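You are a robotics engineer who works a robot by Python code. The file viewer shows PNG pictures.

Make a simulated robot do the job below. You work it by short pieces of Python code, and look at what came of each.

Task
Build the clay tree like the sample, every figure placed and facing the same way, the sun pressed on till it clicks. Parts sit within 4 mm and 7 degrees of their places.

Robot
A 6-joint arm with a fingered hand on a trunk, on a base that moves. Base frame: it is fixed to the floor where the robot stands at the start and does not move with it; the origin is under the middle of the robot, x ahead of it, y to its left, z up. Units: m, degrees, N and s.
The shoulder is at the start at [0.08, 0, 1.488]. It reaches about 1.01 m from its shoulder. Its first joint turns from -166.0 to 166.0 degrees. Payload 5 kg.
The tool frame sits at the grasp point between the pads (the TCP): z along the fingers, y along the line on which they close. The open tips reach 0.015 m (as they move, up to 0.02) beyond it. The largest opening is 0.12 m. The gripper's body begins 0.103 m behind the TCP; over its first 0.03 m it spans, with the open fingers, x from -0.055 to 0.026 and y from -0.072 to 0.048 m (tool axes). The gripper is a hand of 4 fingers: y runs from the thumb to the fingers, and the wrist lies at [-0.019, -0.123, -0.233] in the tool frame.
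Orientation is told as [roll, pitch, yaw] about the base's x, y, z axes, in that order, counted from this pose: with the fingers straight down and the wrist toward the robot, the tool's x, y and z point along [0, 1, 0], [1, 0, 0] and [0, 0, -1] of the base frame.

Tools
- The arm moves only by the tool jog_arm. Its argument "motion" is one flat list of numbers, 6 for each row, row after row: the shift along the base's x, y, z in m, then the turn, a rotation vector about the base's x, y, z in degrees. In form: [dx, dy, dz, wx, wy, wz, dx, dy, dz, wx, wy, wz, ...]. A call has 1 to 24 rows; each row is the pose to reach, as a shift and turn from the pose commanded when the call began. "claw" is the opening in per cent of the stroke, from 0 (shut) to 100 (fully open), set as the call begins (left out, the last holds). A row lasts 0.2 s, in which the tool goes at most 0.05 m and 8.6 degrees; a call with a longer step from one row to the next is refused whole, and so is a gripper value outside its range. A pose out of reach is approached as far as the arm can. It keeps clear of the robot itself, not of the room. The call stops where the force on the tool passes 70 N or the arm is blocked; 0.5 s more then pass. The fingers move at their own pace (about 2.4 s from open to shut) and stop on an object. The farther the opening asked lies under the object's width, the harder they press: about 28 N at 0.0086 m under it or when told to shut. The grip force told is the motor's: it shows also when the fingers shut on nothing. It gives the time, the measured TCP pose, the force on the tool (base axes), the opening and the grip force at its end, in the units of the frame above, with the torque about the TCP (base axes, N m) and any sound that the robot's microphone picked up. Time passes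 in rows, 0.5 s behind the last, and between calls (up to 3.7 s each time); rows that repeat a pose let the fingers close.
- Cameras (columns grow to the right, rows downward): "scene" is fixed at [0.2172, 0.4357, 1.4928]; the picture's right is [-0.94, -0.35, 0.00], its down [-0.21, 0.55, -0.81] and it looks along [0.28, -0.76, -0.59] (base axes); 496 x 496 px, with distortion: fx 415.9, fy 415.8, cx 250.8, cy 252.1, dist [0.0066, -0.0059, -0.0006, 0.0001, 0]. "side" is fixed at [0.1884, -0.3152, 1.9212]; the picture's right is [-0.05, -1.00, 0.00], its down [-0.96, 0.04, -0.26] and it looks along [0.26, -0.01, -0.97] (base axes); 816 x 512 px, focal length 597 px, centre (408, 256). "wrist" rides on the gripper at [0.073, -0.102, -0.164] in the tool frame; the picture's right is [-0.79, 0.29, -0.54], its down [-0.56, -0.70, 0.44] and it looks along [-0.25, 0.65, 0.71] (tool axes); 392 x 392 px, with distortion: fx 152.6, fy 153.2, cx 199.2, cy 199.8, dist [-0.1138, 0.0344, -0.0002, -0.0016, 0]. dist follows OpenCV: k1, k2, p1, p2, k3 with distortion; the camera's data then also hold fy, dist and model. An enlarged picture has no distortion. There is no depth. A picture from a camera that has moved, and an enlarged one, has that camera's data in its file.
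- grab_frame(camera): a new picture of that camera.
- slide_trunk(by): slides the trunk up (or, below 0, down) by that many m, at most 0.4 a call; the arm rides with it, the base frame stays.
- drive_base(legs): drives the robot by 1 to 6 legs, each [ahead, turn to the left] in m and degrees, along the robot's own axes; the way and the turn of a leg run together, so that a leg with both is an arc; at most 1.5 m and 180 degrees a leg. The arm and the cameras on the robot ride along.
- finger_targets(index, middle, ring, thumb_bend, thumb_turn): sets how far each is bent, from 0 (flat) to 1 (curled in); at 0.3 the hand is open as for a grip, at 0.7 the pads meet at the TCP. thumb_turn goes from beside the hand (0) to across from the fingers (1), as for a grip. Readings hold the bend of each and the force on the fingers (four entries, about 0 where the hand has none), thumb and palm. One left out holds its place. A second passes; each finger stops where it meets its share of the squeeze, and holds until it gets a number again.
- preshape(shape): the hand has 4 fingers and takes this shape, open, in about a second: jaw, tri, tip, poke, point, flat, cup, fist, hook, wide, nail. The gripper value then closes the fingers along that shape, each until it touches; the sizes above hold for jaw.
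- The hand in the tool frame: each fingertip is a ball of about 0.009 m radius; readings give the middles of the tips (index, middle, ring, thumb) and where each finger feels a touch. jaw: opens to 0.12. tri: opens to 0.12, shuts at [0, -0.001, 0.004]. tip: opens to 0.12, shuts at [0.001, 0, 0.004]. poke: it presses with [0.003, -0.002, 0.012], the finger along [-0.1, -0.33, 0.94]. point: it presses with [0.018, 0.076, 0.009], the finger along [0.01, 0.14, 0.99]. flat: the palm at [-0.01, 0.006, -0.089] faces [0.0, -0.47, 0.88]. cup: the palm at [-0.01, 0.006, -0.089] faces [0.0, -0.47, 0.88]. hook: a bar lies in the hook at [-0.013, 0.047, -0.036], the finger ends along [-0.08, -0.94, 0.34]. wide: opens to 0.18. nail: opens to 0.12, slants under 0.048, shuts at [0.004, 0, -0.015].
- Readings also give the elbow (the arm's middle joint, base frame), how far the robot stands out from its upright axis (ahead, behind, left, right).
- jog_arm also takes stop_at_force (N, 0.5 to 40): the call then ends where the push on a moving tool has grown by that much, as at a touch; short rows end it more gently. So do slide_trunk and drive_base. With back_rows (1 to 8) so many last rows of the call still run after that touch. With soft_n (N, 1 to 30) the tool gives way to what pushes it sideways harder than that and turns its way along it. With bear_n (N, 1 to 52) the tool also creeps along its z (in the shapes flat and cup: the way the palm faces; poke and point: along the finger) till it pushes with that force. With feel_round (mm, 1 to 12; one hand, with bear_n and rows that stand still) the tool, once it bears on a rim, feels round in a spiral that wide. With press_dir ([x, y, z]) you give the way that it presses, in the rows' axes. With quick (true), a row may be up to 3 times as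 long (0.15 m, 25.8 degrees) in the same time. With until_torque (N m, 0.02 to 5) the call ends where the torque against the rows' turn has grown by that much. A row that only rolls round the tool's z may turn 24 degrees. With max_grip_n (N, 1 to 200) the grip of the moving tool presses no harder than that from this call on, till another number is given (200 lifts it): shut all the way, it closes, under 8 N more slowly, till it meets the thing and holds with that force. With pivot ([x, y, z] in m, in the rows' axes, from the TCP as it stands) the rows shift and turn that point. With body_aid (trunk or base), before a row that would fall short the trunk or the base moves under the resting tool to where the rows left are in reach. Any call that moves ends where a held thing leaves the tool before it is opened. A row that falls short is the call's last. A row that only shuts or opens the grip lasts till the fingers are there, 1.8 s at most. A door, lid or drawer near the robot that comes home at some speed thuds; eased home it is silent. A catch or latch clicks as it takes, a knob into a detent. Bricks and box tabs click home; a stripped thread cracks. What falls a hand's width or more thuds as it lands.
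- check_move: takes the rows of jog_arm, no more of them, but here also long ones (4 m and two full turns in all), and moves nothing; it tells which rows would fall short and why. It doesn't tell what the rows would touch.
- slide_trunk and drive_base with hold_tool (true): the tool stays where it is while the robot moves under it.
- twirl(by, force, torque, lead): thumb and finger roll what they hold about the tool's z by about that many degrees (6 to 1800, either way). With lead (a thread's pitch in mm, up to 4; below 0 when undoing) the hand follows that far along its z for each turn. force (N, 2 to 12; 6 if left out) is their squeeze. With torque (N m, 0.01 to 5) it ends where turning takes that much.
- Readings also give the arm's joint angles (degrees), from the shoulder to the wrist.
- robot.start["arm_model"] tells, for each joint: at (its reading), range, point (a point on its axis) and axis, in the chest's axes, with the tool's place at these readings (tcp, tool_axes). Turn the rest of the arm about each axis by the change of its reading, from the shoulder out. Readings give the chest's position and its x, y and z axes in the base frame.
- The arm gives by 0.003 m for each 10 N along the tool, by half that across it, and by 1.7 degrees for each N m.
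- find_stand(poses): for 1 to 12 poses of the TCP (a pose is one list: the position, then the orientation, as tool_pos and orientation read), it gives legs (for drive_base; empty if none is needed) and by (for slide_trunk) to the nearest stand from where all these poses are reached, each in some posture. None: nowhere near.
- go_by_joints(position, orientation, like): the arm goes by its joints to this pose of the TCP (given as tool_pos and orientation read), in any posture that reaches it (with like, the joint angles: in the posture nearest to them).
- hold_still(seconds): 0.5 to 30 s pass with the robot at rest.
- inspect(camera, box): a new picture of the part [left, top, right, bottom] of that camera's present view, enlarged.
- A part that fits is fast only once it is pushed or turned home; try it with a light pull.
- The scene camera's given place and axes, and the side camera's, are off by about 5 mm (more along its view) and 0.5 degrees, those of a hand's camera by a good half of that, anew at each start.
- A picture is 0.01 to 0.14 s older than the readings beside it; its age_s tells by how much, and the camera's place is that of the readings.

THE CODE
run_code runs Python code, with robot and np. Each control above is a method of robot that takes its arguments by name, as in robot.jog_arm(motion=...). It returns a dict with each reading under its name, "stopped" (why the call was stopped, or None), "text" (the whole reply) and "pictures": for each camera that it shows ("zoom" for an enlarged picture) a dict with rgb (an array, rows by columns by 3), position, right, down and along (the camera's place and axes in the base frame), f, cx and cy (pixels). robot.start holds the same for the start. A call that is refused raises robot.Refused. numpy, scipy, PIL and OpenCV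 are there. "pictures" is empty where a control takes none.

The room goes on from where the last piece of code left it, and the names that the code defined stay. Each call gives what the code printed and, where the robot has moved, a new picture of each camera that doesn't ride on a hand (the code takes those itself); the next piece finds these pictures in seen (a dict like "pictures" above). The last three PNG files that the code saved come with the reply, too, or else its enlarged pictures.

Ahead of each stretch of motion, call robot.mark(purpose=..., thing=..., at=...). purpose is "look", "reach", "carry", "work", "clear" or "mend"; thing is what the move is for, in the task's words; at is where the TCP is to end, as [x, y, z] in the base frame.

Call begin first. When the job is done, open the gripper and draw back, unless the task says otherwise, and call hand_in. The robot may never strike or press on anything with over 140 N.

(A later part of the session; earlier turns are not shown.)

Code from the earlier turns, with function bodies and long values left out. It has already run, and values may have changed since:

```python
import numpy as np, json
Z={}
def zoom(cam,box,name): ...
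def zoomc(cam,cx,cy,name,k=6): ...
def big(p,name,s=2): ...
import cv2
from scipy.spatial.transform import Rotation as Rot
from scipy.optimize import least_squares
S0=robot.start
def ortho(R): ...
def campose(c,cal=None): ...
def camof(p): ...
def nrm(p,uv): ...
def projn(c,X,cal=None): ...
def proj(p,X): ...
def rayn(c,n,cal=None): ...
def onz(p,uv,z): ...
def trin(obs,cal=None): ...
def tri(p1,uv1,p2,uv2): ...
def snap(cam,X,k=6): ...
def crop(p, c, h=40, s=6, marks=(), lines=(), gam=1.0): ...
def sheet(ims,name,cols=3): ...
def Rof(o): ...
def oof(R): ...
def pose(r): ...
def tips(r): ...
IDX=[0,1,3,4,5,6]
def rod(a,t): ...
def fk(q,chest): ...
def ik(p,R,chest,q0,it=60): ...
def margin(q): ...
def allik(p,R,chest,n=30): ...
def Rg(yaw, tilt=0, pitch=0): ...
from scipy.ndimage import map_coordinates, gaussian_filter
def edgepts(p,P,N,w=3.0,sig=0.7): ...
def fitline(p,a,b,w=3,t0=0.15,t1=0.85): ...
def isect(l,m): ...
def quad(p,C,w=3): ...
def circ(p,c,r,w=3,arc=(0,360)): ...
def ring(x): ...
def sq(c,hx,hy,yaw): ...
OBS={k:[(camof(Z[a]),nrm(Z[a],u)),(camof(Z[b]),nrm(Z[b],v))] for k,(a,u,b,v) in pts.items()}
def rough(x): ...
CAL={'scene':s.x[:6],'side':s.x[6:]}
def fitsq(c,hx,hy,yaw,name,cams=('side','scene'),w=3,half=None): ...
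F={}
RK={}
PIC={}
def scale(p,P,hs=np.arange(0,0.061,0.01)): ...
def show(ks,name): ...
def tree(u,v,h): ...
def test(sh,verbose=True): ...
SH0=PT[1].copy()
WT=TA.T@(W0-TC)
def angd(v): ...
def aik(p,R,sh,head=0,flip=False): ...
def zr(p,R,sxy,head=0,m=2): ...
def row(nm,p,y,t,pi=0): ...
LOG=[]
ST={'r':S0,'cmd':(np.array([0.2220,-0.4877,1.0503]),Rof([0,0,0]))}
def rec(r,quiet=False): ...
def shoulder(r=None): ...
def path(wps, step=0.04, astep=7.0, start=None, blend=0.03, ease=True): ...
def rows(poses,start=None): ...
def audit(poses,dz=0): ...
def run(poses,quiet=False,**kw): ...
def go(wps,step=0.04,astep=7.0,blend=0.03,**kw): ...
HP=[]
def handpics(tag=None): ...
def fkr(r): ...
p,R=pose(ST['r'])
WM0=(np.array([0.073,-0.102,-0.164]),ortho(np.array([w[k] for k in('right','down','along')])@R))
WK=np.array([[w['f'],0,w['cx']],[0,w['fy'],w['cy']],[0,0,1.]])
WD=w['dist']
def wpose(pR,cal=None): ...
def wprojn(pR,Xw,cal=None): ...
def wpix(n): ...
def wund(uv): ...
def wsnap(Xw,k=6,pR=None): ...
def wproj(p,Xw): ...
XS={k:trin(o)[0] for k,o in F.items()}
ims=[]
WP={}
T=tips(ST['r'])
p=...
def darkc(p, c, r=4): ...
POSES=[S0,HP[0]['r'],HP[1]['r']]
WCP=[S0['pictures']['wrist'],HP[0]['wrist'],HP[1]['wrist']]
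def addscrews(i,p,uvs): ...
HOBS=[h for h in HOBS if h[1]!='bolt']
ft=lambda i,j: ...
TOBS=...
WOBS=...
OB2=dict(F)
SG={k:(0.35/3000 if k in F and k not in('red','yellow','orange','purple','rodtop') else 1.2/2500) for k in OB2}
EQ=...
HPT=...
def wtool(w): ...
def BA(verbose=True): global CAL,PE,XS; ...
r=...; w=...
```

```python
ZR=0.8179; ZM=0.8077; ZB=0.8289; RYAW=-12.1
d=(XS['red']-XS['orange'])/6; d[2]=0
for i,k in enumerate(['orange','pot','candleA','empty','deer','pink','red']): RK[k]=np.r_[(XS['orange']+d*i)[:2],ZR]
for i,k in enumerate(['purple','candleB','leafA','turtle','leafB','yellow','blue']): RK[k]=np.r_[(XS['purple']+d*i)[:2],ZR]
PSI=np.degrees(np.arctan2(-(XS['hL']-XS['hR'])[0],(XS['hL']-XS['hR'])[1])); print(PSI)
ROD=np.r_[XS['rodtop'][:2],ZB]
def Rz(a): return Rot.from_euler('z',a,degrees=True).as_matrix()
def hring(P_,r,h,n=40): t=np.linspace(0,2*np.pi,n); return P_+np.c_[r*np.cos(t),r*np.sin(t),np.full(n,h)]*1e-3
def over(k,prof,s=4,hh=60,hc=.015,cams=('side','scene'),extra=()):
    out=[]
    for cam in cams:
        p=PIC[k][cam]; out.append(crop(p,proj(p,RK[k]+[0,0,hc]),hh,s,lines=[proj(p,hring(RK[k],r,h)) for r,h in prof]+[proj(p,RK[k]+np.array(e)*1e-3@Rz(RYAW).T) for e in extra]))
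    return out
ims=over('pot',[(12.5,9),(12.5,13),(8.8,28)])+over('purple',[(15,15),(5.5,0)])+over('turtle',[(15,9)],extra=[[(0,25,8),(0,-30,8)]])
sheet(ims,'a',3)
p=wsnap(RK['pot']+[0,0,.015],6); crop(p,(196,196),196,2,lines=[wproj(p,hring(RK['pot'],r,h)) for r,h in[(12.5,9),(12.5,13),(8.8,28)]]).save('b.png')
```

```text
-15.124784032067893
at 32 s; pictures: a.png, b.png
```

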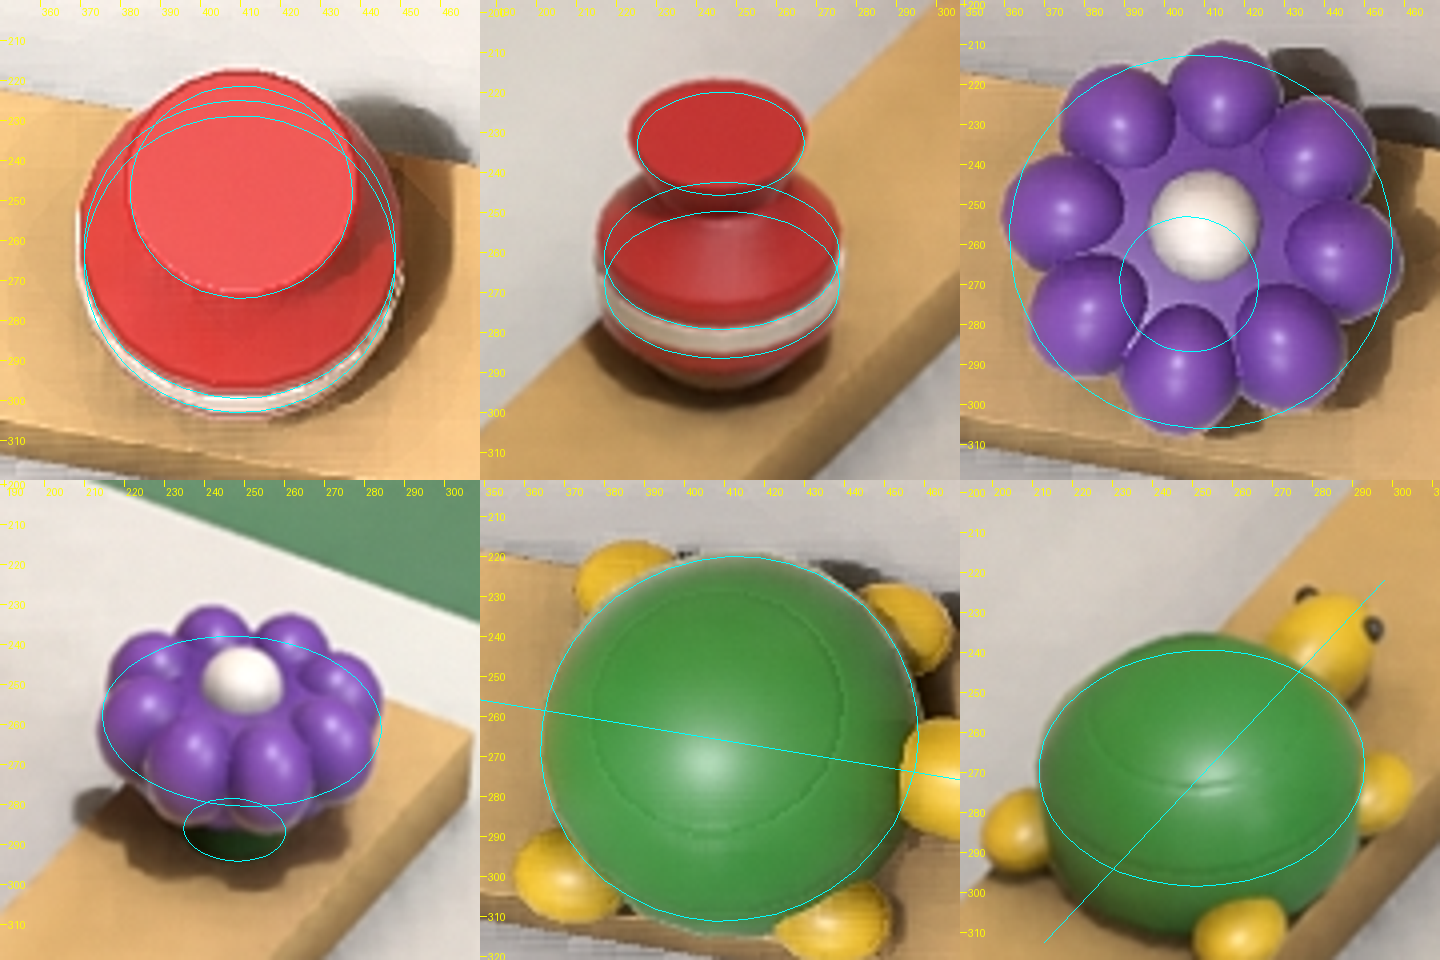

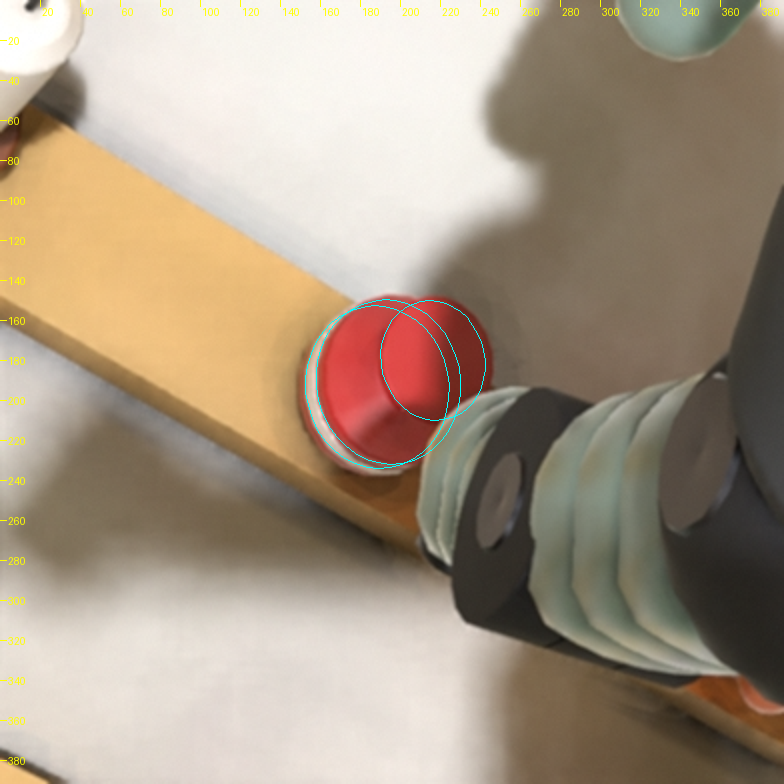

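```python
def est(r=None,w=None):
    r=r or ST['r']; w=w or robot.grab_frame(camera='wrist')['pictures']['wrist']
    a,Ra=pose(r); b,Rb=fkr(r); c,Rc=wtool(w); c=c-Rc@WB
    return (a+b+c)/3, Rot.from_matrix([Ra,Rb]).mean().as_matrix()
WB=np.array([0.0005,0.0005,0.0005])
ST['cmd']=PE[2]
g=RK['pot']+[0,0,0.016]; Rp=Rg(RYAW,0,2)
robot.mark(purpose='reach',thing='pot',at=g.tolist())
go([(g+[0,0,.04],Rp),(g,Rp)],step=0.025,blend=0.015)
print(est()[0]-g, oof(est()[1]),ST['r']['fingertips'])
def look(Xw,name='a',h=110,marks=(),wr=True,s=2):
    out={};ims=[]
    for cam in('scene','side'):
        p=snap(cam,Xw); out[cam]=p; ims.append(crop(p,proj(p,Xw),h,s,marks=[proj(p,m) for m in marks]))
    if wr:
        p=wsnap(Xw,6,est()); out['wrist']=p; ims.append(crop(p,wproj(p,Xw),h,s,marks=[wproj(p,m) for m in marks]))
    sheet(ims,name,3); return out
T=tips(ST['r']); L=look(RK['pot']+[0,0,.015],marks=[T[0],T[3],RK['pot']+[0,0,.029]])
```

```text
rows 5 margin 34.2 qmin [  9.  -7. 101.   5. -70. -12.] qmax [ 11.  -6. 113.   8. -55.  -9.] maxstep 5.0
t 34.1 stop None p [ 0.5343 -0.3364  0.8349] o [0.0, -1.9, -12.0] p-cmd mm [0.9 1.2 1. ] F [0.0, -0.2, -0.2] w 0.0484 g 0.0 q [10.6, -6.9, 0.0, 101.0, 7.3, -55.9, -11.7] chest [0.0167, -0.1902, 1.4875]
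    ["joints allow a turn about the tool's z of: [140.0, -150.0]"]
[0.0015 0.0007 0.0013] [ -0.0107  -1.8559 -12.0734] [[-0.0001, 0.0343, 0.0056], [-0.0125, -0.0043, -0.0563], [-0.0335, -0.0084, -0.0648], [-0.0004, -0.0349, 0.0027]]
at 34 s; pictures: scene, side, a.png
```

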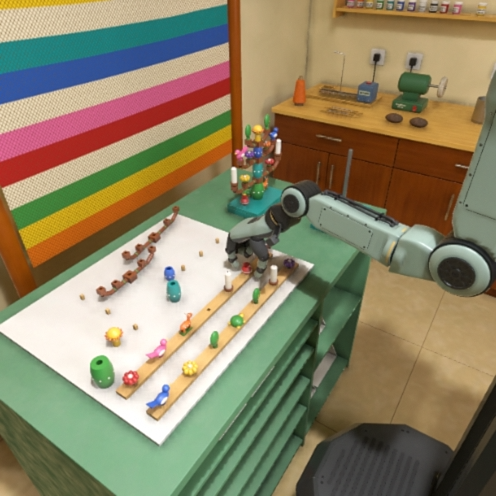

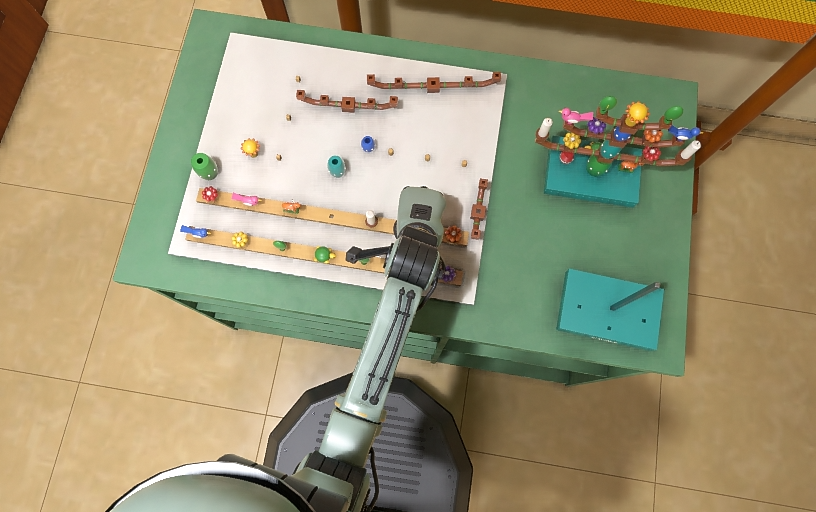

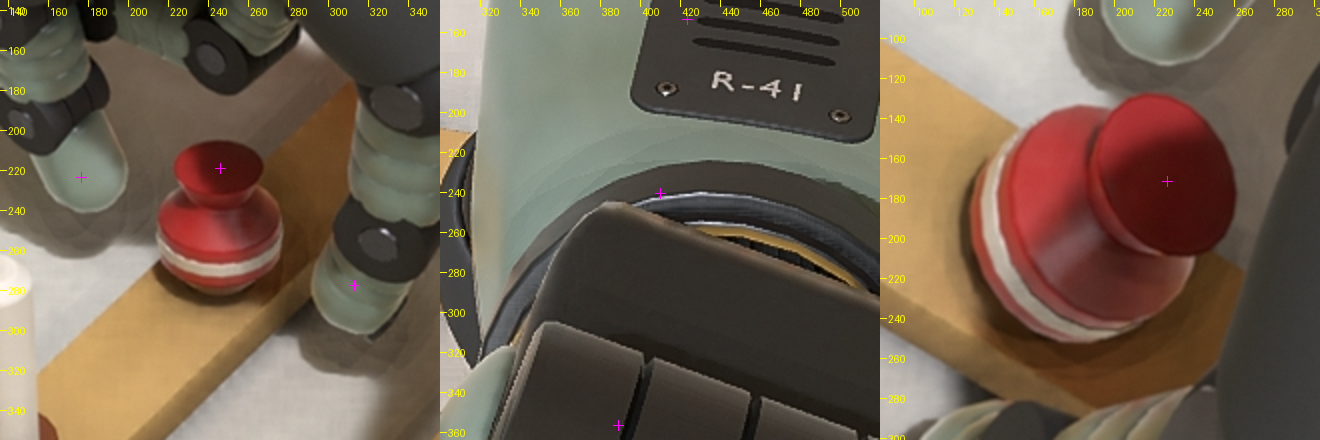

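```python
def screws(pR):
    p,R=pR; Pw=np.array([p+R@HPT['sc%d'%k] for k in range(4)]); z=snap('side',Pw.mean(0)); U=proj(z,Pw)
    a=z['rgb'].astype(float).mean(2); sc_=z['f']/np.linalg.norm(Pw.mean(0)-campose('side')[0])/1000
    # ring-like screw heads: correlate with a template, common shift first
    ring_=gaussian_filter(a,0.9*sc_*0.8)-gaussian_filter(a,2.6*sc_)
    best=None
    for dx in np.arange(-12,12.1,.5):
        for dy in np.arange(-12,12.1,.5):
            v=map_coordinates(ring_,[U[:,1]+dy-.5,U[:,0]+dx-.5],order=1); s=np.minimum(v,25).sum()
            if best is None or s>best[0]: best=(s,dx,dy,v)
    V=np.array([darkc(z,u+best[1:3],max(2,int(round(sc_*0.8)))) for u in U])
    return z,U,V,best[3]
def addpose(show='b',static=('rackhole','hubMh','hubLh','hubSh','hL','hR','hF'),use_screws=True):
    r=ST['r']; w=robot.grab_frame(camera='wrist')['pictures']['wrist']; pR=est(r,w); i=len(POSES); POSES.append(r); WCP.append(w); ims=[]
    if use_screws:
        z,U,V,sc=screws(pR); ok=[(s>4 and np.linalg.norm(v-u-np.median(V-U,0))<1.5) for u,v,s in zip(U,V,sc)]
        if sum(ok)>=3: addscrews(i,z,[v if o else None for v,o in zip(V,ok)])
        print('screws',ok,(V-U).mean(0)); ims.append(crop(z,U.mean(0),80,2,marks=V).resize((240,240)))
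    for k in static:
        o,Rc=wpose(pR); q=Rc@(XS[k]-o)
        if q[2]<0.05 or np.hypot(*(q[:2]/q[2]))>1.45: continue
        p=wsnap(XS[k],6,pR); hs,yw=HOLE[k]; C0=wproj(p,sq(XS[k],hs,hs,yw))
        if C0.min()<12 or C0.max()>380: continue
        sh=darkc(p,C0.mean(0),int(np.ptp(C0,axis=0).max()*0.7)+2)-C0.mean(0)
        if np.linalg.norm(sh)>6: sh=0*sh
        C,m=quad(p,C0+sh,3); e=C-C0; good=np.abs(e-e.mean(0)).max()<2.0 and np.linalg.norm(e.mean(0))<9
        print(k,good,e.mean(0).round(1))
        if good: WOBS.append((i,k,nrm(p,m),0.8/800))
        ims.append(crop(p,C0.mean(0),30,4,lines=[list(C)+[C[0]]]))
    if show and ims: sheet(ims,show,6)
    return i
HOLE={'rackhole':(.004,RYAW),'hubMh':(.0045,-6.7),'hubLh':(.0045,-1.1),'hubSh':(.0045,-12.1),'hL':(.0035,PSI),'hR':(.0035,PSI),'hF':(.0035,PSI)}
addpose()
ST['cmd']=(est()[0],ST['cmd'][1])
r=run([(g,Rp)]*4,claw=0,max_grip_n=14); print(r['text'])
GR={'pot':(est(),RK['pot'].copy())}
T=tips(ST['r']); L=look(RK['pot']+[0,0,.015],marks=[T[0],T[3],RK['pot']+[0,0,.029]])
```

```text
screws [np.False_, np.False_, np.False_, np.False_] [  5.0853 -12.3119]
rackhole True [ 2.2 -0.5]
hubMh True [-0.1  0.3]
hubLh True [-0.2  0. ]
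hubSh False [-0.5  1.5]
t 35.5 stop None p [ 0.5316 -0.3386  0.8341] o [0.0, -1.9, -12.0] p-cmd mm [-1.8 -1.   0.2] F [-0.6, -0.3, 0.2] w 0.0241 g 8.1 q [10.9, -7.0, 0.0, 100.7, 7.6, -55.7, -12.2] chest [0.0166, -0.1902, 1.4875]
    ['mean force: [0.28, -0.15, 0.14]', 'touch: [[0.0012, 0.0118, 0.0042], -, -, [0.002, -0.0136, 0.0028]]', "joints allow a turn about the tool's z of: [140.0, -150.0]"]
clock: 35.5
tool_pos: [0.5316, -0.3386, 0.8341]
orientation: [0.0, -1.9, -12.0]
wrist_force: [-0.6, -0.3, 0.2]
mean force: [0.28, -0.15, 0.14]
wrist_torque: [-0.01, 0.03, 0.0]
gripper_width: 0.0241
grasp_force: 8.1
shape: tip
bend: [0.62, 0.93, 0.95, 0.62, 1.0]
finger forces: [0.9, 0.1, 0.0, 0.1, 0.8, 0.1]
fingertips: [[0.0007, 0.0203, 0.0051], [-0.0124, -0.0037, -0.0548], [-0.0335, -0.0084, -0.0648], [-0.0003, -0.0231, 0.0035]]
touch: [[0.0012, 0.0118, 0.0042], -, -, [0.002, -0.0136, 0.0028]]
joint angles: [10.9, -7.0, 0.0, 100.7, 7.6, -55.7, -12.2]
elbow: [0.0839, -0.2023, 1.0766]
joints allow a turn about the tool's z of: [140.0, -150.0]
trunk travel left (down, up): [-0.767, 0.073]
robot x, y, heading: [0.0173, -0.1892, -11.2]
stands out: [0.587, 0.296, 0.338, 0.338]
chest position: [0.0166, -0.1902, 1.4875]
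chest axes: [[0.9808, -0.1949, 0.0], [0.1949, 0.9808, 0.0], [0.0, 0.0, 1.0]]
at 36 s; pictures: scene, side, b.png, a.png
```

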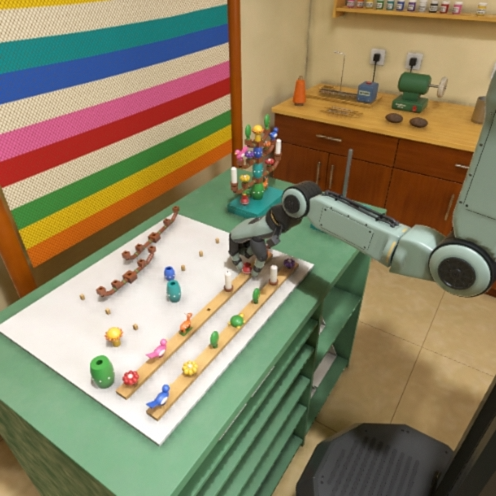

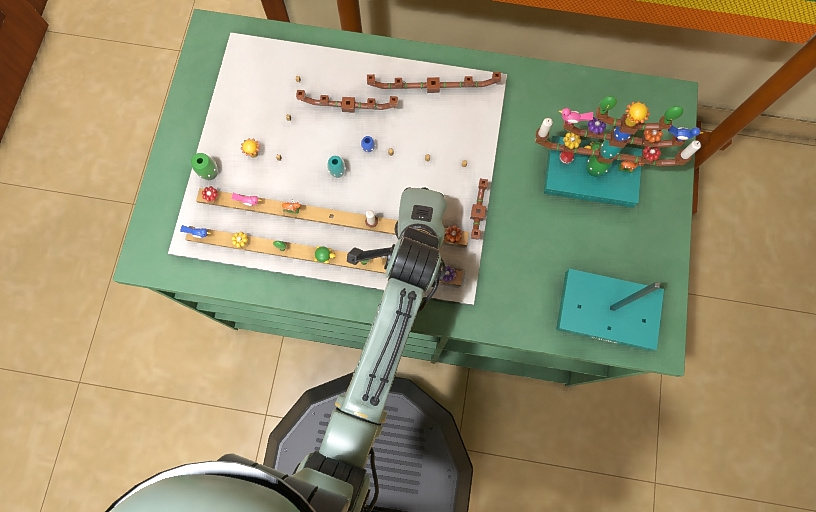

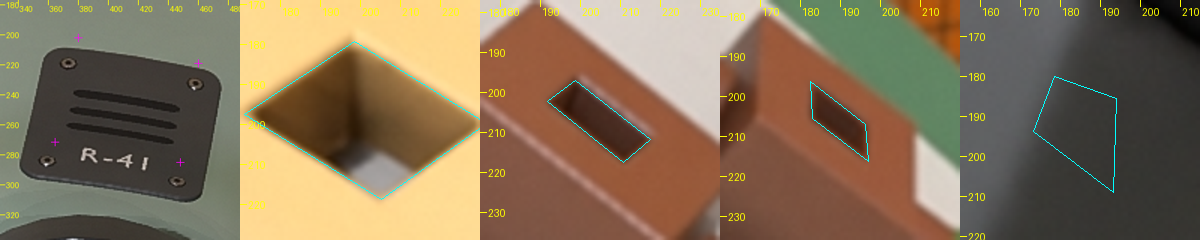

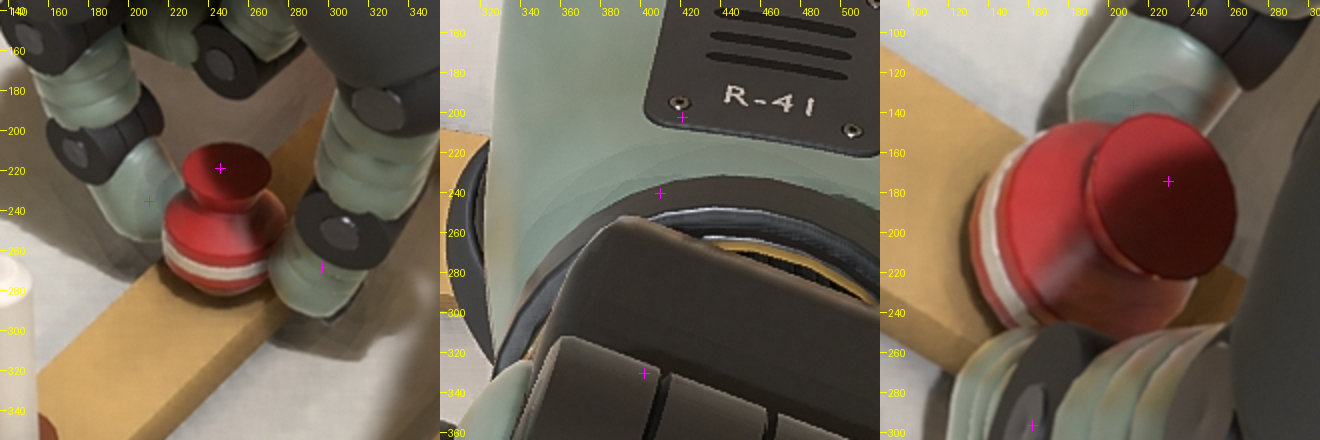

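```python
def caps(a,b,r0,r1=None,ds=0.006):
    a=np.array(a,float);b=np.array(b,float);r1=r0 if r1 is None else r1
    t=np.linspace(0,1,max(2,int(np.linalg.norm(b-a)/ds)+1))[:,None]
    return np.c_[a+t*(b-a),r0+t*(r1-r0)]
def handsph(w=0.026):
    e=(w-0.026)/2; H={}
    H['index']=np.r_[caps((.001,.021+e,.005),(.003,.033+e*.85,-.012),.009,.011),caps((.003,.033+e*.85,-.012),(.007,.042+e*.6,-.038),.011),caps((.007,.042+e*.6,-.038),(.013,.035,-.09),.012)]
    H['thumb']=np.r_[caps((0,-.023-e,.003),(0,-.031-e*.9,-.015),.0095,.012),caps((0,-.031-e*.9,-.015),(0,-.04-e*.6,-.048),.012,.015),caps((0,-.04-e*.6,-.048),(0,-.03,-.1),.015,.023)]
    H['curl']=np.concatenate([np.r_[caps((x,.037,-.092+dz),(x,.033,-.04+dz),.011),caps((x,.033,-.04+dz),(x,.005,-.036+dz),.0105),caps((x,.005,-.036+dz),(x,-.004,-.055+dz),.0095)] for x,dz in((-.012,0),(-.034,-.007))])
    H['palm']=np.concatenate([caps((x,.03,-.1),(x,-.05,-.14),.02,.022) for x in(.008,-.015,-.038)])
    H['wrist']=caps((-.019,-.06,-.15),(-.019,-.123,-.233),.038,.05,.012)
    H['cam']=caps((.078,-.11,-.173),(.02,-.09,-.18),.022,.012)
    return H
OBST={}
def setobs():
    OBST['rod']=caps(ROD,ROD+[0,0,.209],.0057)
    c=(XS['syel']+XS['sred'])/2; u=(XS['syel']-XS['sred'])/0.144; c[2]=ZB
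    OBST['sample']=np.concatenate([caps(c+u*a+[0,0,h0],c+u*a+[0,0,h1],.022,ds=.015) for a,h0,h1 in((0,0,.24),(.05,0,.26),(-.05,0,.26),(.095,.06,.21),(-.095,.06,.21),(.128,.07,.15),(-.128,.07,.15))])
    for k,(r,h) in SIZE.items():
        OBST[k]=caps(RK[k]+[0,0,min(r,h/2)],RK[k]+[0,0,max(h-r,h/2)],r)
    for k,(a,b) in {'L':('L0','L3'),'M':('M0','M3'),'S':('S0','S1')}.items():
        h=XS['hub%sh'%k]-[0,0,.009]; OBST[k]=np.r_[caps(XS[a]-[0,0,.009],h,.011),caps(XS[b]-[0,0,.009],h,.011)]
RK['green']=np.r_[XS['greentop'][:2],ZM];RK['teal']=np.r_[XS['tealtop'][:2],ZM]
RK['bluebead']=np.r_[tri(PIC['bluebead']['side'],(404.5,232),PIC['bluebead']['scene'],(240,219.5))[0][:2],ZM]
RK['sun']=np.r_[tri(PIC['sun']['side'],(402,241),PIC['sun']['scene'],(240,224))[0][:2],ZM]
SIZE={'orange':(.015,.026),'purple':(.015,.026),'red':(.015,.026),'yellow':(.015,.026),'pot':(.013,.029),'candleA':(.009,.06),'candleB':(.009,.06),'leafA':(.011,.05),'leafB':(.011,.05),'turtle':(.015,.02),'deer':(.015,.05),'pink':(.015,.04),'blue':(.015,.04),'green':(.022,.059),'teal':(.017,.053),'bluebead':(.014,.037),'sun':(.018,.047)}
setobs()
def clear(poses,w=0.026,held=None,skip=(),dz=0,n=3,sub=3):
    H=handsph(w); sh,h=shoulder(); sh=sh+[0,0,dz]; best={}
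    if held is not None: H['held']=held
    pp=[]
    for a,b in zip([ST['cmd']]+list(poses),poses): pp+=[(a[0]+(b[0]-a[0])*t,b[1] if t>.5 else a[1]) for t in np.arange(1,sub+1)/sub]
    for i,(p,R) in enumerate(pp):
        Hw={k:np.c_[p+v[:,:3]@R.T,v[:,3]] for k,v in H.items()}
        q=aik(p,R,sh,h)
        if q is not None:
            el=Rz(h)@(fk(q,np.zeros(3))[2][2]-SH0)+sh; Hw['arm']=caps(p+R@WT,el,.05,.065,.02)
        for k,v in Hw.items():
            for o,S in OBST.items():
                if o in skip: continue
                d=(np.linalg.norm(v[:,None,:3]-S[None,:,:3],axis=2)-v[:,None,3]-S[None,:,3]).min()
                if d<best.get((k,o),(9,))[0]: best[(k,o)]=(d,i//sub)
    out=sorted(best.items(),key=lambda kv:kv[1][0])[:n]
    print('clearance',[(k,round(v[0]*1e3),v[1]) for k,v in out]); return out[0][1][0]
def tree(u,v,h): return ROD+Rz(PSI)@np.array([v,u,0])+[0,0,h]
(pg,Rgp),B=GR['pot']; OFF=Rgp.T@(B+Rz(RYAW)@[-0.0012,0,0]-pg); print(OFF)
Rt=Rg(PSI,0,2); tgt=XS['hR']+[0,0,.015]-Rt@OFF
c0=ST['cmd'][0]
ps=path([(c0+[0,0,.02],Rp)],step=.01,ease=False)
ps+=path([(c0+[0,0,.075],Rp),(tree(.04,-.115,.075),Rt),(tree(-.06,-.10,.06),Rt),(tgt+[0,0,.012],Rt),(tgt,Rt)],start=ps[-1],step=.04,blend=.025)
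audit(ps); clear(ps,held=caps((0,0,-.005),(0,0,.012),.013),skip=('pot',))
```

```text
[ 0.0014 -0.0009  0.016 ]
rows 20 margin 26.4 qmin [ 11. -10.  63.   7. -89. -71.] qmax [ 76.  25. 116.  37. -57. -11.] maxstep 8.0
clearance [(('thumb', 'candleB'), 17, 0), (('palm', 'rod'), 27, 19), (('index', 'rod'), 30, 18)]
at 36 s; pictures: none, as the robot has not moved
```

```python
robot.mark(purpose='carry',thing='pot',at=(tgt-[0,0,.015]).tolist())
r=run(ps); print(r['text']); del OBST['pot']
e=est(); print(e[0]-tgt,oof(e[1]))
Bn=e[0]+e[1]@OFF
L=look(XS['hR']+[0,0,.015],marks=[XS['hR'],Bn,Bn-[0,0,.008],Bn+[0,0,.029]],h=80,s=3)
```

```text
t 40.0 stop None p [ 0.3313 -0.76    0.8597] o [0.1, -1.9, -15.1] p-cmd mm [-4.6 -1.1 -0.3] F [0.3, -0.4, -0.4] w 0.0199 g 14.3 q [67.6, 25.5, 0.0, 63.0, 36.2, -72.7, -69.8] chest [0.0164, -0.1903, 1.4875]
    ['touch: [[0.0037, 0.0104, 0.0051], -, -, [0.0023, -0.0155, 0.0033]]', "joints allow a turn about the tool's z of: [160.0, -40.0]"]
clock: 40.0
tool_pos: [0.3313, -0.76, 0.8597]
orientation: [0.1, -1.9, -15.1]
wrist_force: [0.3, -0.4, -0.4]
wrist_torque: [0.01, 0.01, 0.02]
gripper_width: 0.0199
grasp_force: 14.3
shape: tip
bend: [0.64, 1.0, 1.0, 0.62, 1.0]
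finger forces: [12.6, 0.0, 0.0, 0.0, 12.4, 0.1]
fingertips: [[0.0019, 0.0161, 0.005], [-0.0117, -0.0029, -0.0701], [-0.0333, -0.0043, -0.078], [-0.0008, -0.0224, 0.0032]]
touch: [[0.0037, 0.0104, 0.0051], -, -, [0.0023, -0.0155, 0.0033]]
joint angles: [67.6, 25.5, 0.0, 63.0, 36.2, -72.7, -69.8]
elbow: [0.1342, -0.4122, 1.1359]
joints allow a turn about the tool's z of: [160.0, -40.0]
trunk travel left (down, up): [-0.767, 0.073]
robot x, y, heading: [0.0172, -0.1892, -11.2]
stands out: [0.47, 0.296, 0.338, 0.559]
chest position: [0.0164, -0.1903, 1.4875]
chest axes: [[0.9808, -0.1949, 0.0001], [0.1949, 0.9808, 0.0001], [-0.0001, -0.0001, 1.0]]
[-0.0036 -0.0008  0.0003] [  0.1156  -1.9167 -15.134 ]
at 40 s; pictures: scene, side, a.png
```

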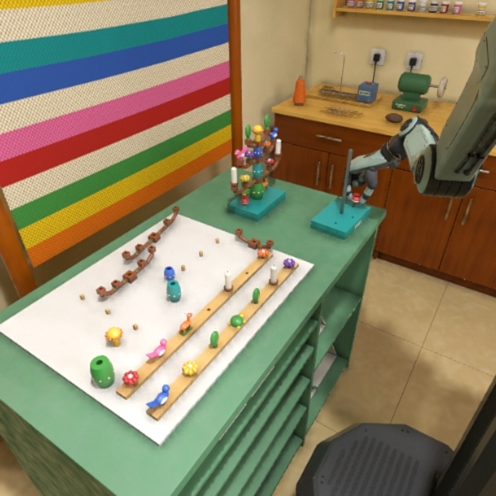

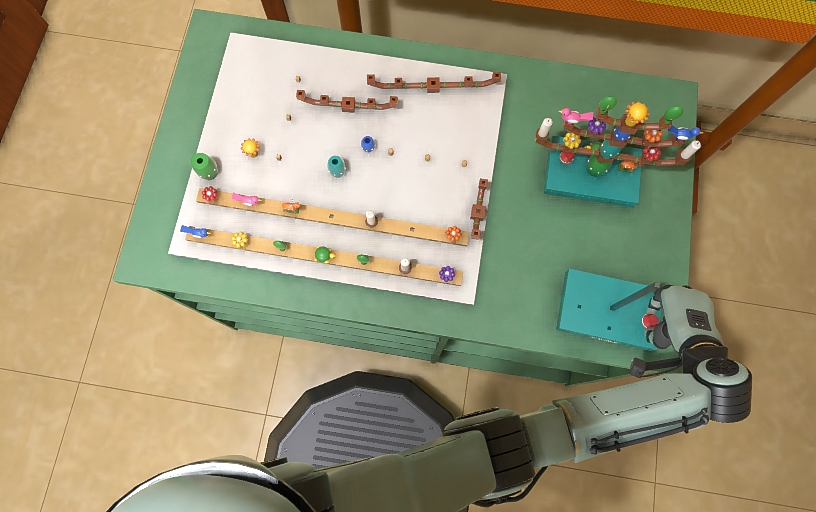

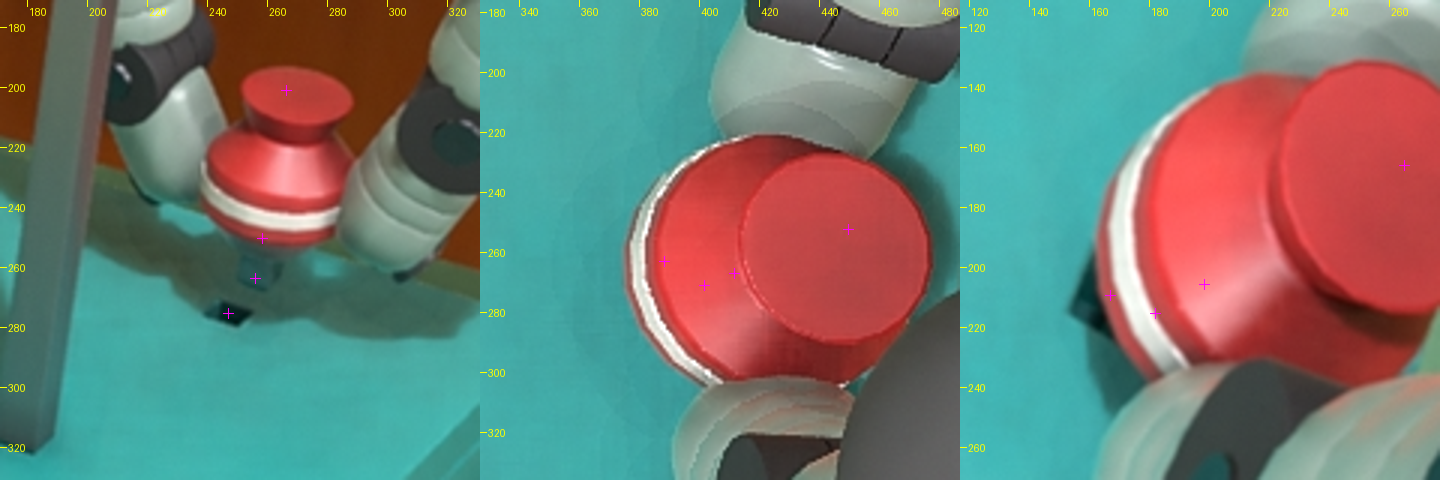

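```python
w=robot.grab_frame(camera='wrist')['pictures']['wrist']
print(pose(ST['r'])[0]-tgt,fkr(ST['r'])[0]-tgt,wtool(w)[0]-tgt)
def gproj(p,Xw): return wproj(p,Xw) if 'pR' in p else proj(p,Xw)
def axR(a,b): return Rot.from_rotvec([a,b,0]).as_matrix()
def fitrings(obs,B0,x0=None,w=3,prior=0.15):
    # obs: (pic, r mm, h mm, arc deg); body origin B0; returns origin, tilt matrix
    x=np.zeros(5) if x0 is None else np.array(x0,float)
    def model(x,r,h,t): return B0+x[:3]+np.c_[r*np.cos(t),r*np.sin(t),np.full(len(t),h)]*1e-3@axR(x[3],x[4]).T
    for ww in (w+2,w,2):
        D=[]
        for p,r,h,arc in obs:
            t=np.radians(np.linspace(*arc,30)); U=gproj(p,model(x,r,h,t)); Tn=gproj(p,model(x,r,h,t+1e-3))-U
            N=np.c_[Tn[:,1],-Tn[:,0]]; N/=np.linalg.norm(N,axis=1)[:,None]
            E,s=edgepts(p,U,N,ww); D.append((p,r,h,t,E,N))
        f=lambda x:np.concatenate([((gproj(p,model(x,r,h,t))-E)*N).sum(1)*(0.4 if 'pR' in p else 1) for p,r,h,t,E,N in D]+[x[3:]/prior])
        s=least_squares(f,x,loss='cauchy',f_scale=0.5,x_scale=[.001]*3+[.02]*2); x=s.x
    print('fit',B0+x[:3],'tilt',np.degrees(x[3:]).round(1),'rms %.2f'%np.median(np.abs(f(x))))
    return x,lambda r,h:model(x,r,h,np.linspace(0,2*np.pi,40))
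# rest pose in the rack gives the ring sizes
x,m=fitrings([(PIC['pot']['side'],9.2,29,(0,360)),(PIC['pot']['scene'],9.2,29,(0,360)),(PIC['pot']['side'],13,16,(100,260)),(PIC['pot']['scene'],13,16,(40,170))],RK['pot'])
x,m=fitrings([(L['side'],9.2,29,(0,360)),(L['scene'],9.2,29,(0,360)),(L['side'],13,16,(20,130)),(L['scene'],13,16,(40,150))],Bn,[-.001,.001,0,0,0])
sheet([crop(L[c],gproj(L[c],Bn+[0,0,.008]),60,5,lines=[gproj(L[c],m(9.2,29)),gproj(L[c],m(13,16))],gam=0.7) for c in('scene','side')],'a',2)
```

```text
[-0.0046 -0.0011 -0.0003] [-0.0033 -0.0003  0.0005] [-0.0021 -0.0004  0.0002]
fit [ 0.5322 -0.3381  0.8181] tilt [-1.   2.9] rms 0.68
fit [ 0.3304 -0.7552  0.8453] tilt [ 0.5 -0. ] rms 0.39
at 40 s; pictures: a.png
```

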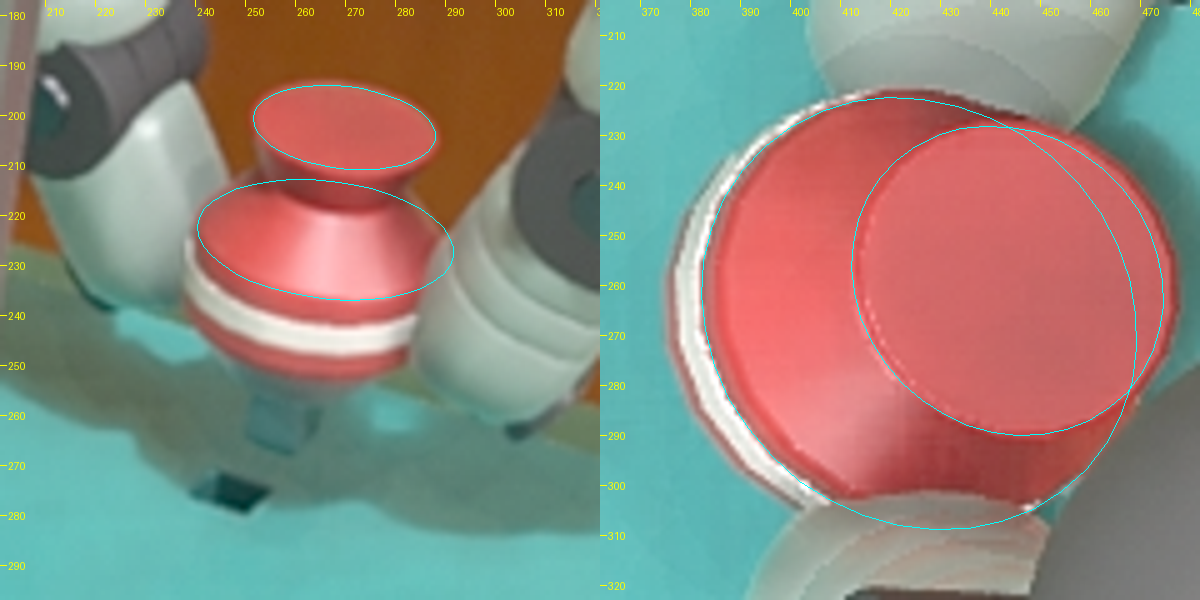

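```python
def ony(p,uv,y):
    o,d=rayn(camof(p),nrm(p,uv)); return o+d*(y-o[1])/d[1]
def boxlines(p,tip,hs=.003,h=.008,yaw=PSI,R=np.eye(3)):
    a=tip+(sq([0,0,0],hs,hs,yaw))@R.T; b=a+R@[0,0,h]
    return [gproj(p,np.r_[a,a[:1]])]+[gproj(p,np.array([a[i],b[i]])) for i in range(4)]
tip=ony(L['scene'],(256.2,263.3),-0.7553); print(tip, 'tip-hole',(tip-XS['hR'])*1e3)
p=L['scene']
q=dict(p); a=p['rgb'].astype(float); q['rgb']=np.clip((a-70)*3,0,255).astype(np.uint8)
sheet([crop(q,(254,262),26,11),crop(q,(254,262),26,11,lines=boxlines(p,tip)+boxlines(p,XS['hR'],.0035,0))],'a',2)
z,U,V,sc=screws(est()); crop(z,U.mean(0),80,4,marks=U).save('b.png'); print(U)
```

```text
[ 0.3322 -0.7553  0.8382] tip-hole [-3.766   2.096   9.2455]
[[350.4474 205.0408]
 [442.7287 225.059 ]
 [465.0396 310.1607]
 [371.304  289.7703]]
at 40 s; pictures: a.png, b.png
```

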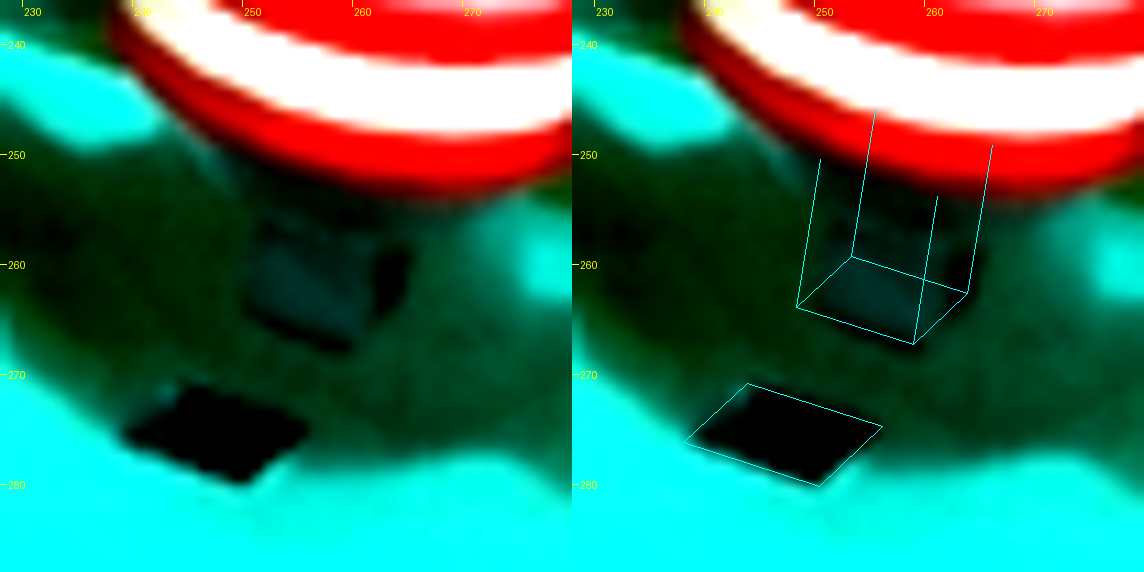

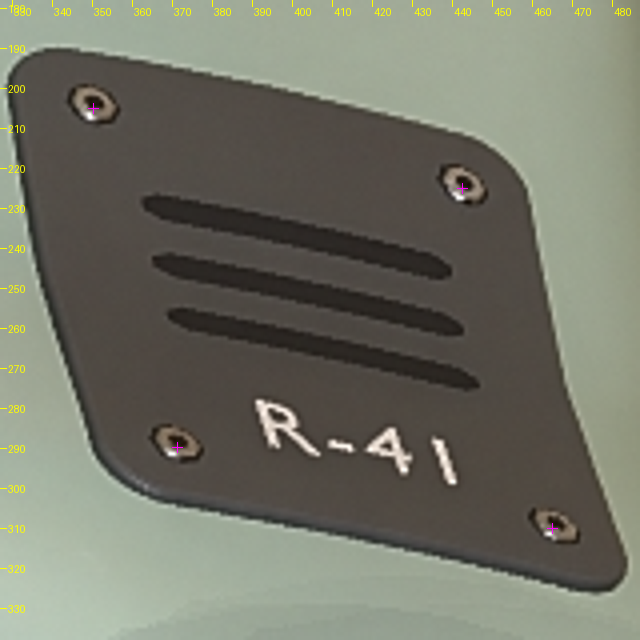

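```python
def fixscrews(pR):
    p,R=pR; Pw=np.array([p+R@HPT['sc%d'%k] for k in range(4)]); z=snap('side',Pw.mean(0)); U=proj(z,Pw)
    a=z['rgb'].astype(float); g=np.clip(a[...,0]-0.0*a[...,2],0,150); s_=z['f']/np.linalg.norm(Pw.mean(0)-campose('side')[0])/1000
    t=np.linspace(0,2*np.pi,12,endpoint=False); cs=np.c_[np.cos(t),np.sin(t)]; g=gaussian_filter(g,0.6)
    def sc(u):
        v=lambda r:map_coordinates(g,[u[1]+r*cs[:,1]*0.9-.5,u[0]+r*cs[:,0]-.5],order=1).mean()
        return v(0.85*s_)-0.5*v(0.15*s_)-0.5*v(1.5*s_)
    gr=np.arange(-8,8.1,1); b=max(((sum(min(sc(u+[dx,dy]),40) for u in U),dx,dy) for dx in gr for dy in gr))
    V=[];S=[]; gr=np.arange(-1.6,1.61,.2)
    for u in U:
        bb=max(((sc(u+[b[1]+dx,b[2]+dy]),dx,dy) for dx in gr for dy in gr)); V.append(u+[b[1]+bb[1],b[2]+bb[2]]); S.append(bb[0])
    return z,U,np.array(V),np.array(S)-10
screws=fixscrews
addpose(static=('hL','hF'))
def rel(d,n=1,R=None):
    c,Rc=ST['cmd']; return [(c+np.array(d)*(i+1)/n,Rc if R is None else R) for i in range(n)]
e0=est()
r=run(rel([.0042,-.002,-.006],2)); e=est(); print((e[0]-e0[0])*1e3)
def con(p,c,h):
    q=dict(p); a=p['rgb'].astype(float); l,t=int(c[0]-h),int(c[1]-h); s=a[max(t,0):t+2*h,max(l,0):l+2*h]
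    lo,hi=np.percentile(s,1),np.percentile(s,85); q['rgb']=(255*np.clip((a-lo)/(hi-lo),0,1)**0.75).astype(np.uint8); return q
p=snap('scene',XS['hR']); c=proj(p,XS['hR']+[0,0,.004]); tp=XS['hR']+[0,0,.003]
ps_=snap('side',XS['hR'])
sheet([crop(con(p,c,26),c,26,9),crop(con(p,c,26),c,26,9,lines=boxlines(p,tp)+boxlines(p,XS['hR'],.0035,0)),crop(ps_,proj(ps_,tp+[0,0,.02]),58,4,lines=[proj(ps_,hring(tp,9.4,36))])],'a',3)
```

```text
screws [np.True_, np.True_, np.True_, np.True_] [ 0.35 -1.2 ]
hL True [0.8 1. ]
hF True [1.4 1.7]
t 40.8 stop None p [ 0.3361 -0.762   0.8543] o [0.0, -2.0, -15.1] p-cmd mm [-4.  -1.1  0.3] F [-0.2, 0.1, -0.1] w 0.0193 g 14.0 q [67.2, 26.2, 0.0, 60.7, 36.5, -71.1, -70.6] chest [0.0168, -0.1906, 1.4875]
    ['touch: [[0.0031, 0.0111, 0.0051], -, -, [0.0037, -0.0143, 0.0036]]', "joints allow a turn about the tool's z of: [160.0, -30.0]"]
[ 4.8869 -2.2326 -6.3771]
at 41 s; pictures: scene, side, b.png, a.png
```

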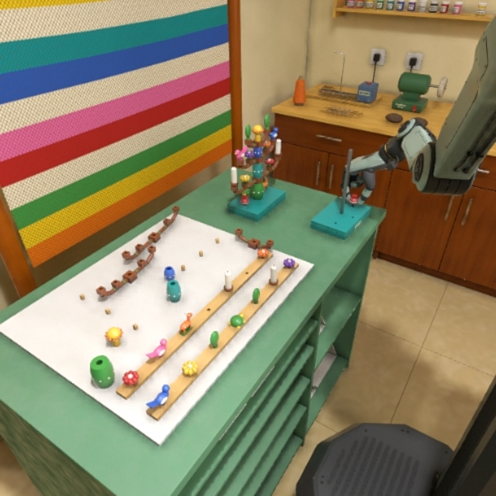

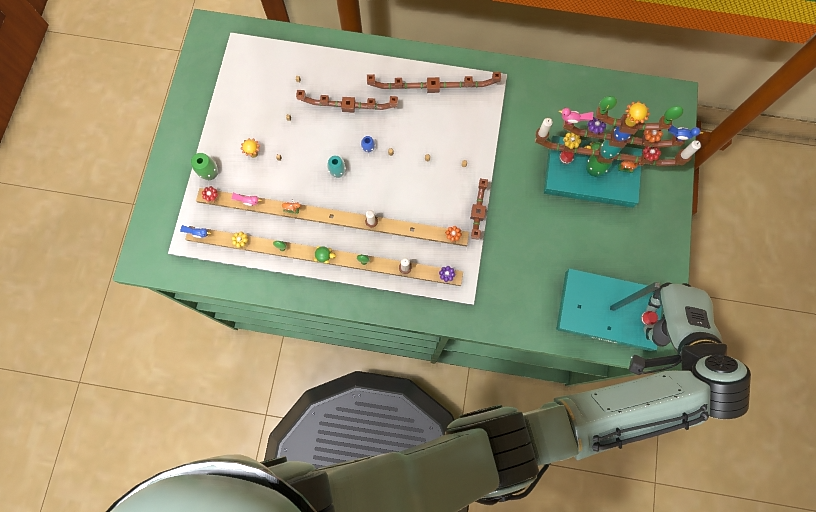

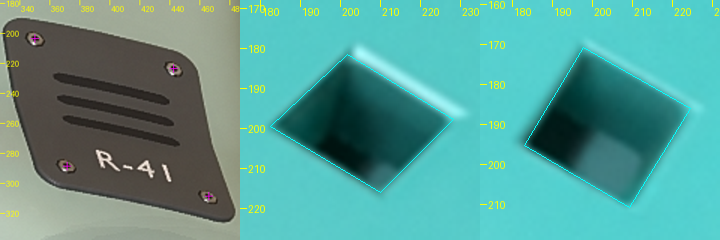

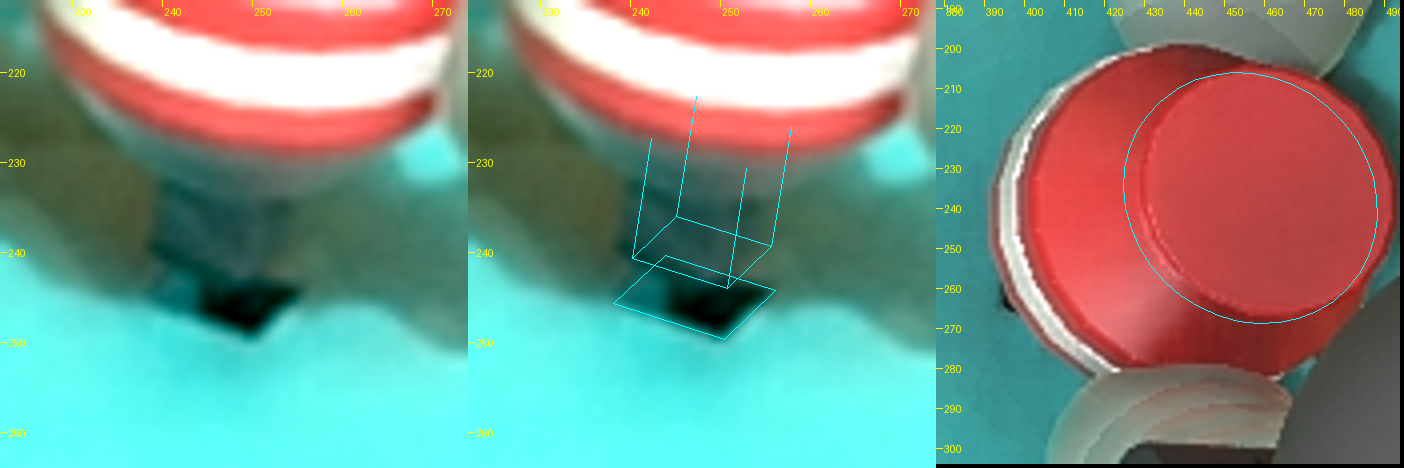

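```python
c,Rc=ST['cmd']; c=c+[-.0006,.0007,-.001]
ps=[(c,Rc)]+[(c-[0,0,.002*i],Rc) for i in range(1,7)]
e0=est(); r=run(ps,stop_at_force=4); e=est(); print((e[0]-e0[0])*1e3, r['fingertips'])
p=snap('scene',XS['hR']); c=proj(p,XS['hR']+[0,0,.01]); ps_=snap('side',XS['hR'])
sheet([crop(con(p,c,46),c,46,5,lines=[proj(p,hring(XS['hR'],9.4,29))]),crop(ps_,proj(ps_,tp+[0,0,.015]),58,4,lines=[proj(ps_,hring(XS['hR'],9.4,29))])],'a',3)
```

```text
t 41.9 stop stopped in row 3: the force on the tool changed by as much as was asked; the commanded pose now lies on the row's line, as far along as the tool got p [ 0.3358 -0.7624  0.8538] o [0.0, -2.0, -15.2] p-cmd mm [0. 0. 0.] F [0.5, 0.5, 2.3] w 0.0195 g 14.2 q [67.2, 26.3, 0.0, 60.4, 36.5, -70.9, -70.7] chest [0.0164, -0.1901, 1.4875]
    ['touch: [[0.0028, 0.0112, 0.0052], -, -, [0.0033, -0.0137, 0.0026]]', "joints allow a turn about the tool's z of: [160.0, -30.0]", "stopped in row 3: the force on the tool changed by as much as was asked; the commanded pose now lies on the row's line, as far along as the tool got"]
[-0.2043 -0.7981 -0.3396] [[0.0004, 0.0174, 0.0055], [-0.0117, -0.0029, -0.0701], [-0.0333, -0.0043, -0.078], [0.001, -0.0214, 0.0039]]
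at 42 s; pictures: scene, side, a.png
```

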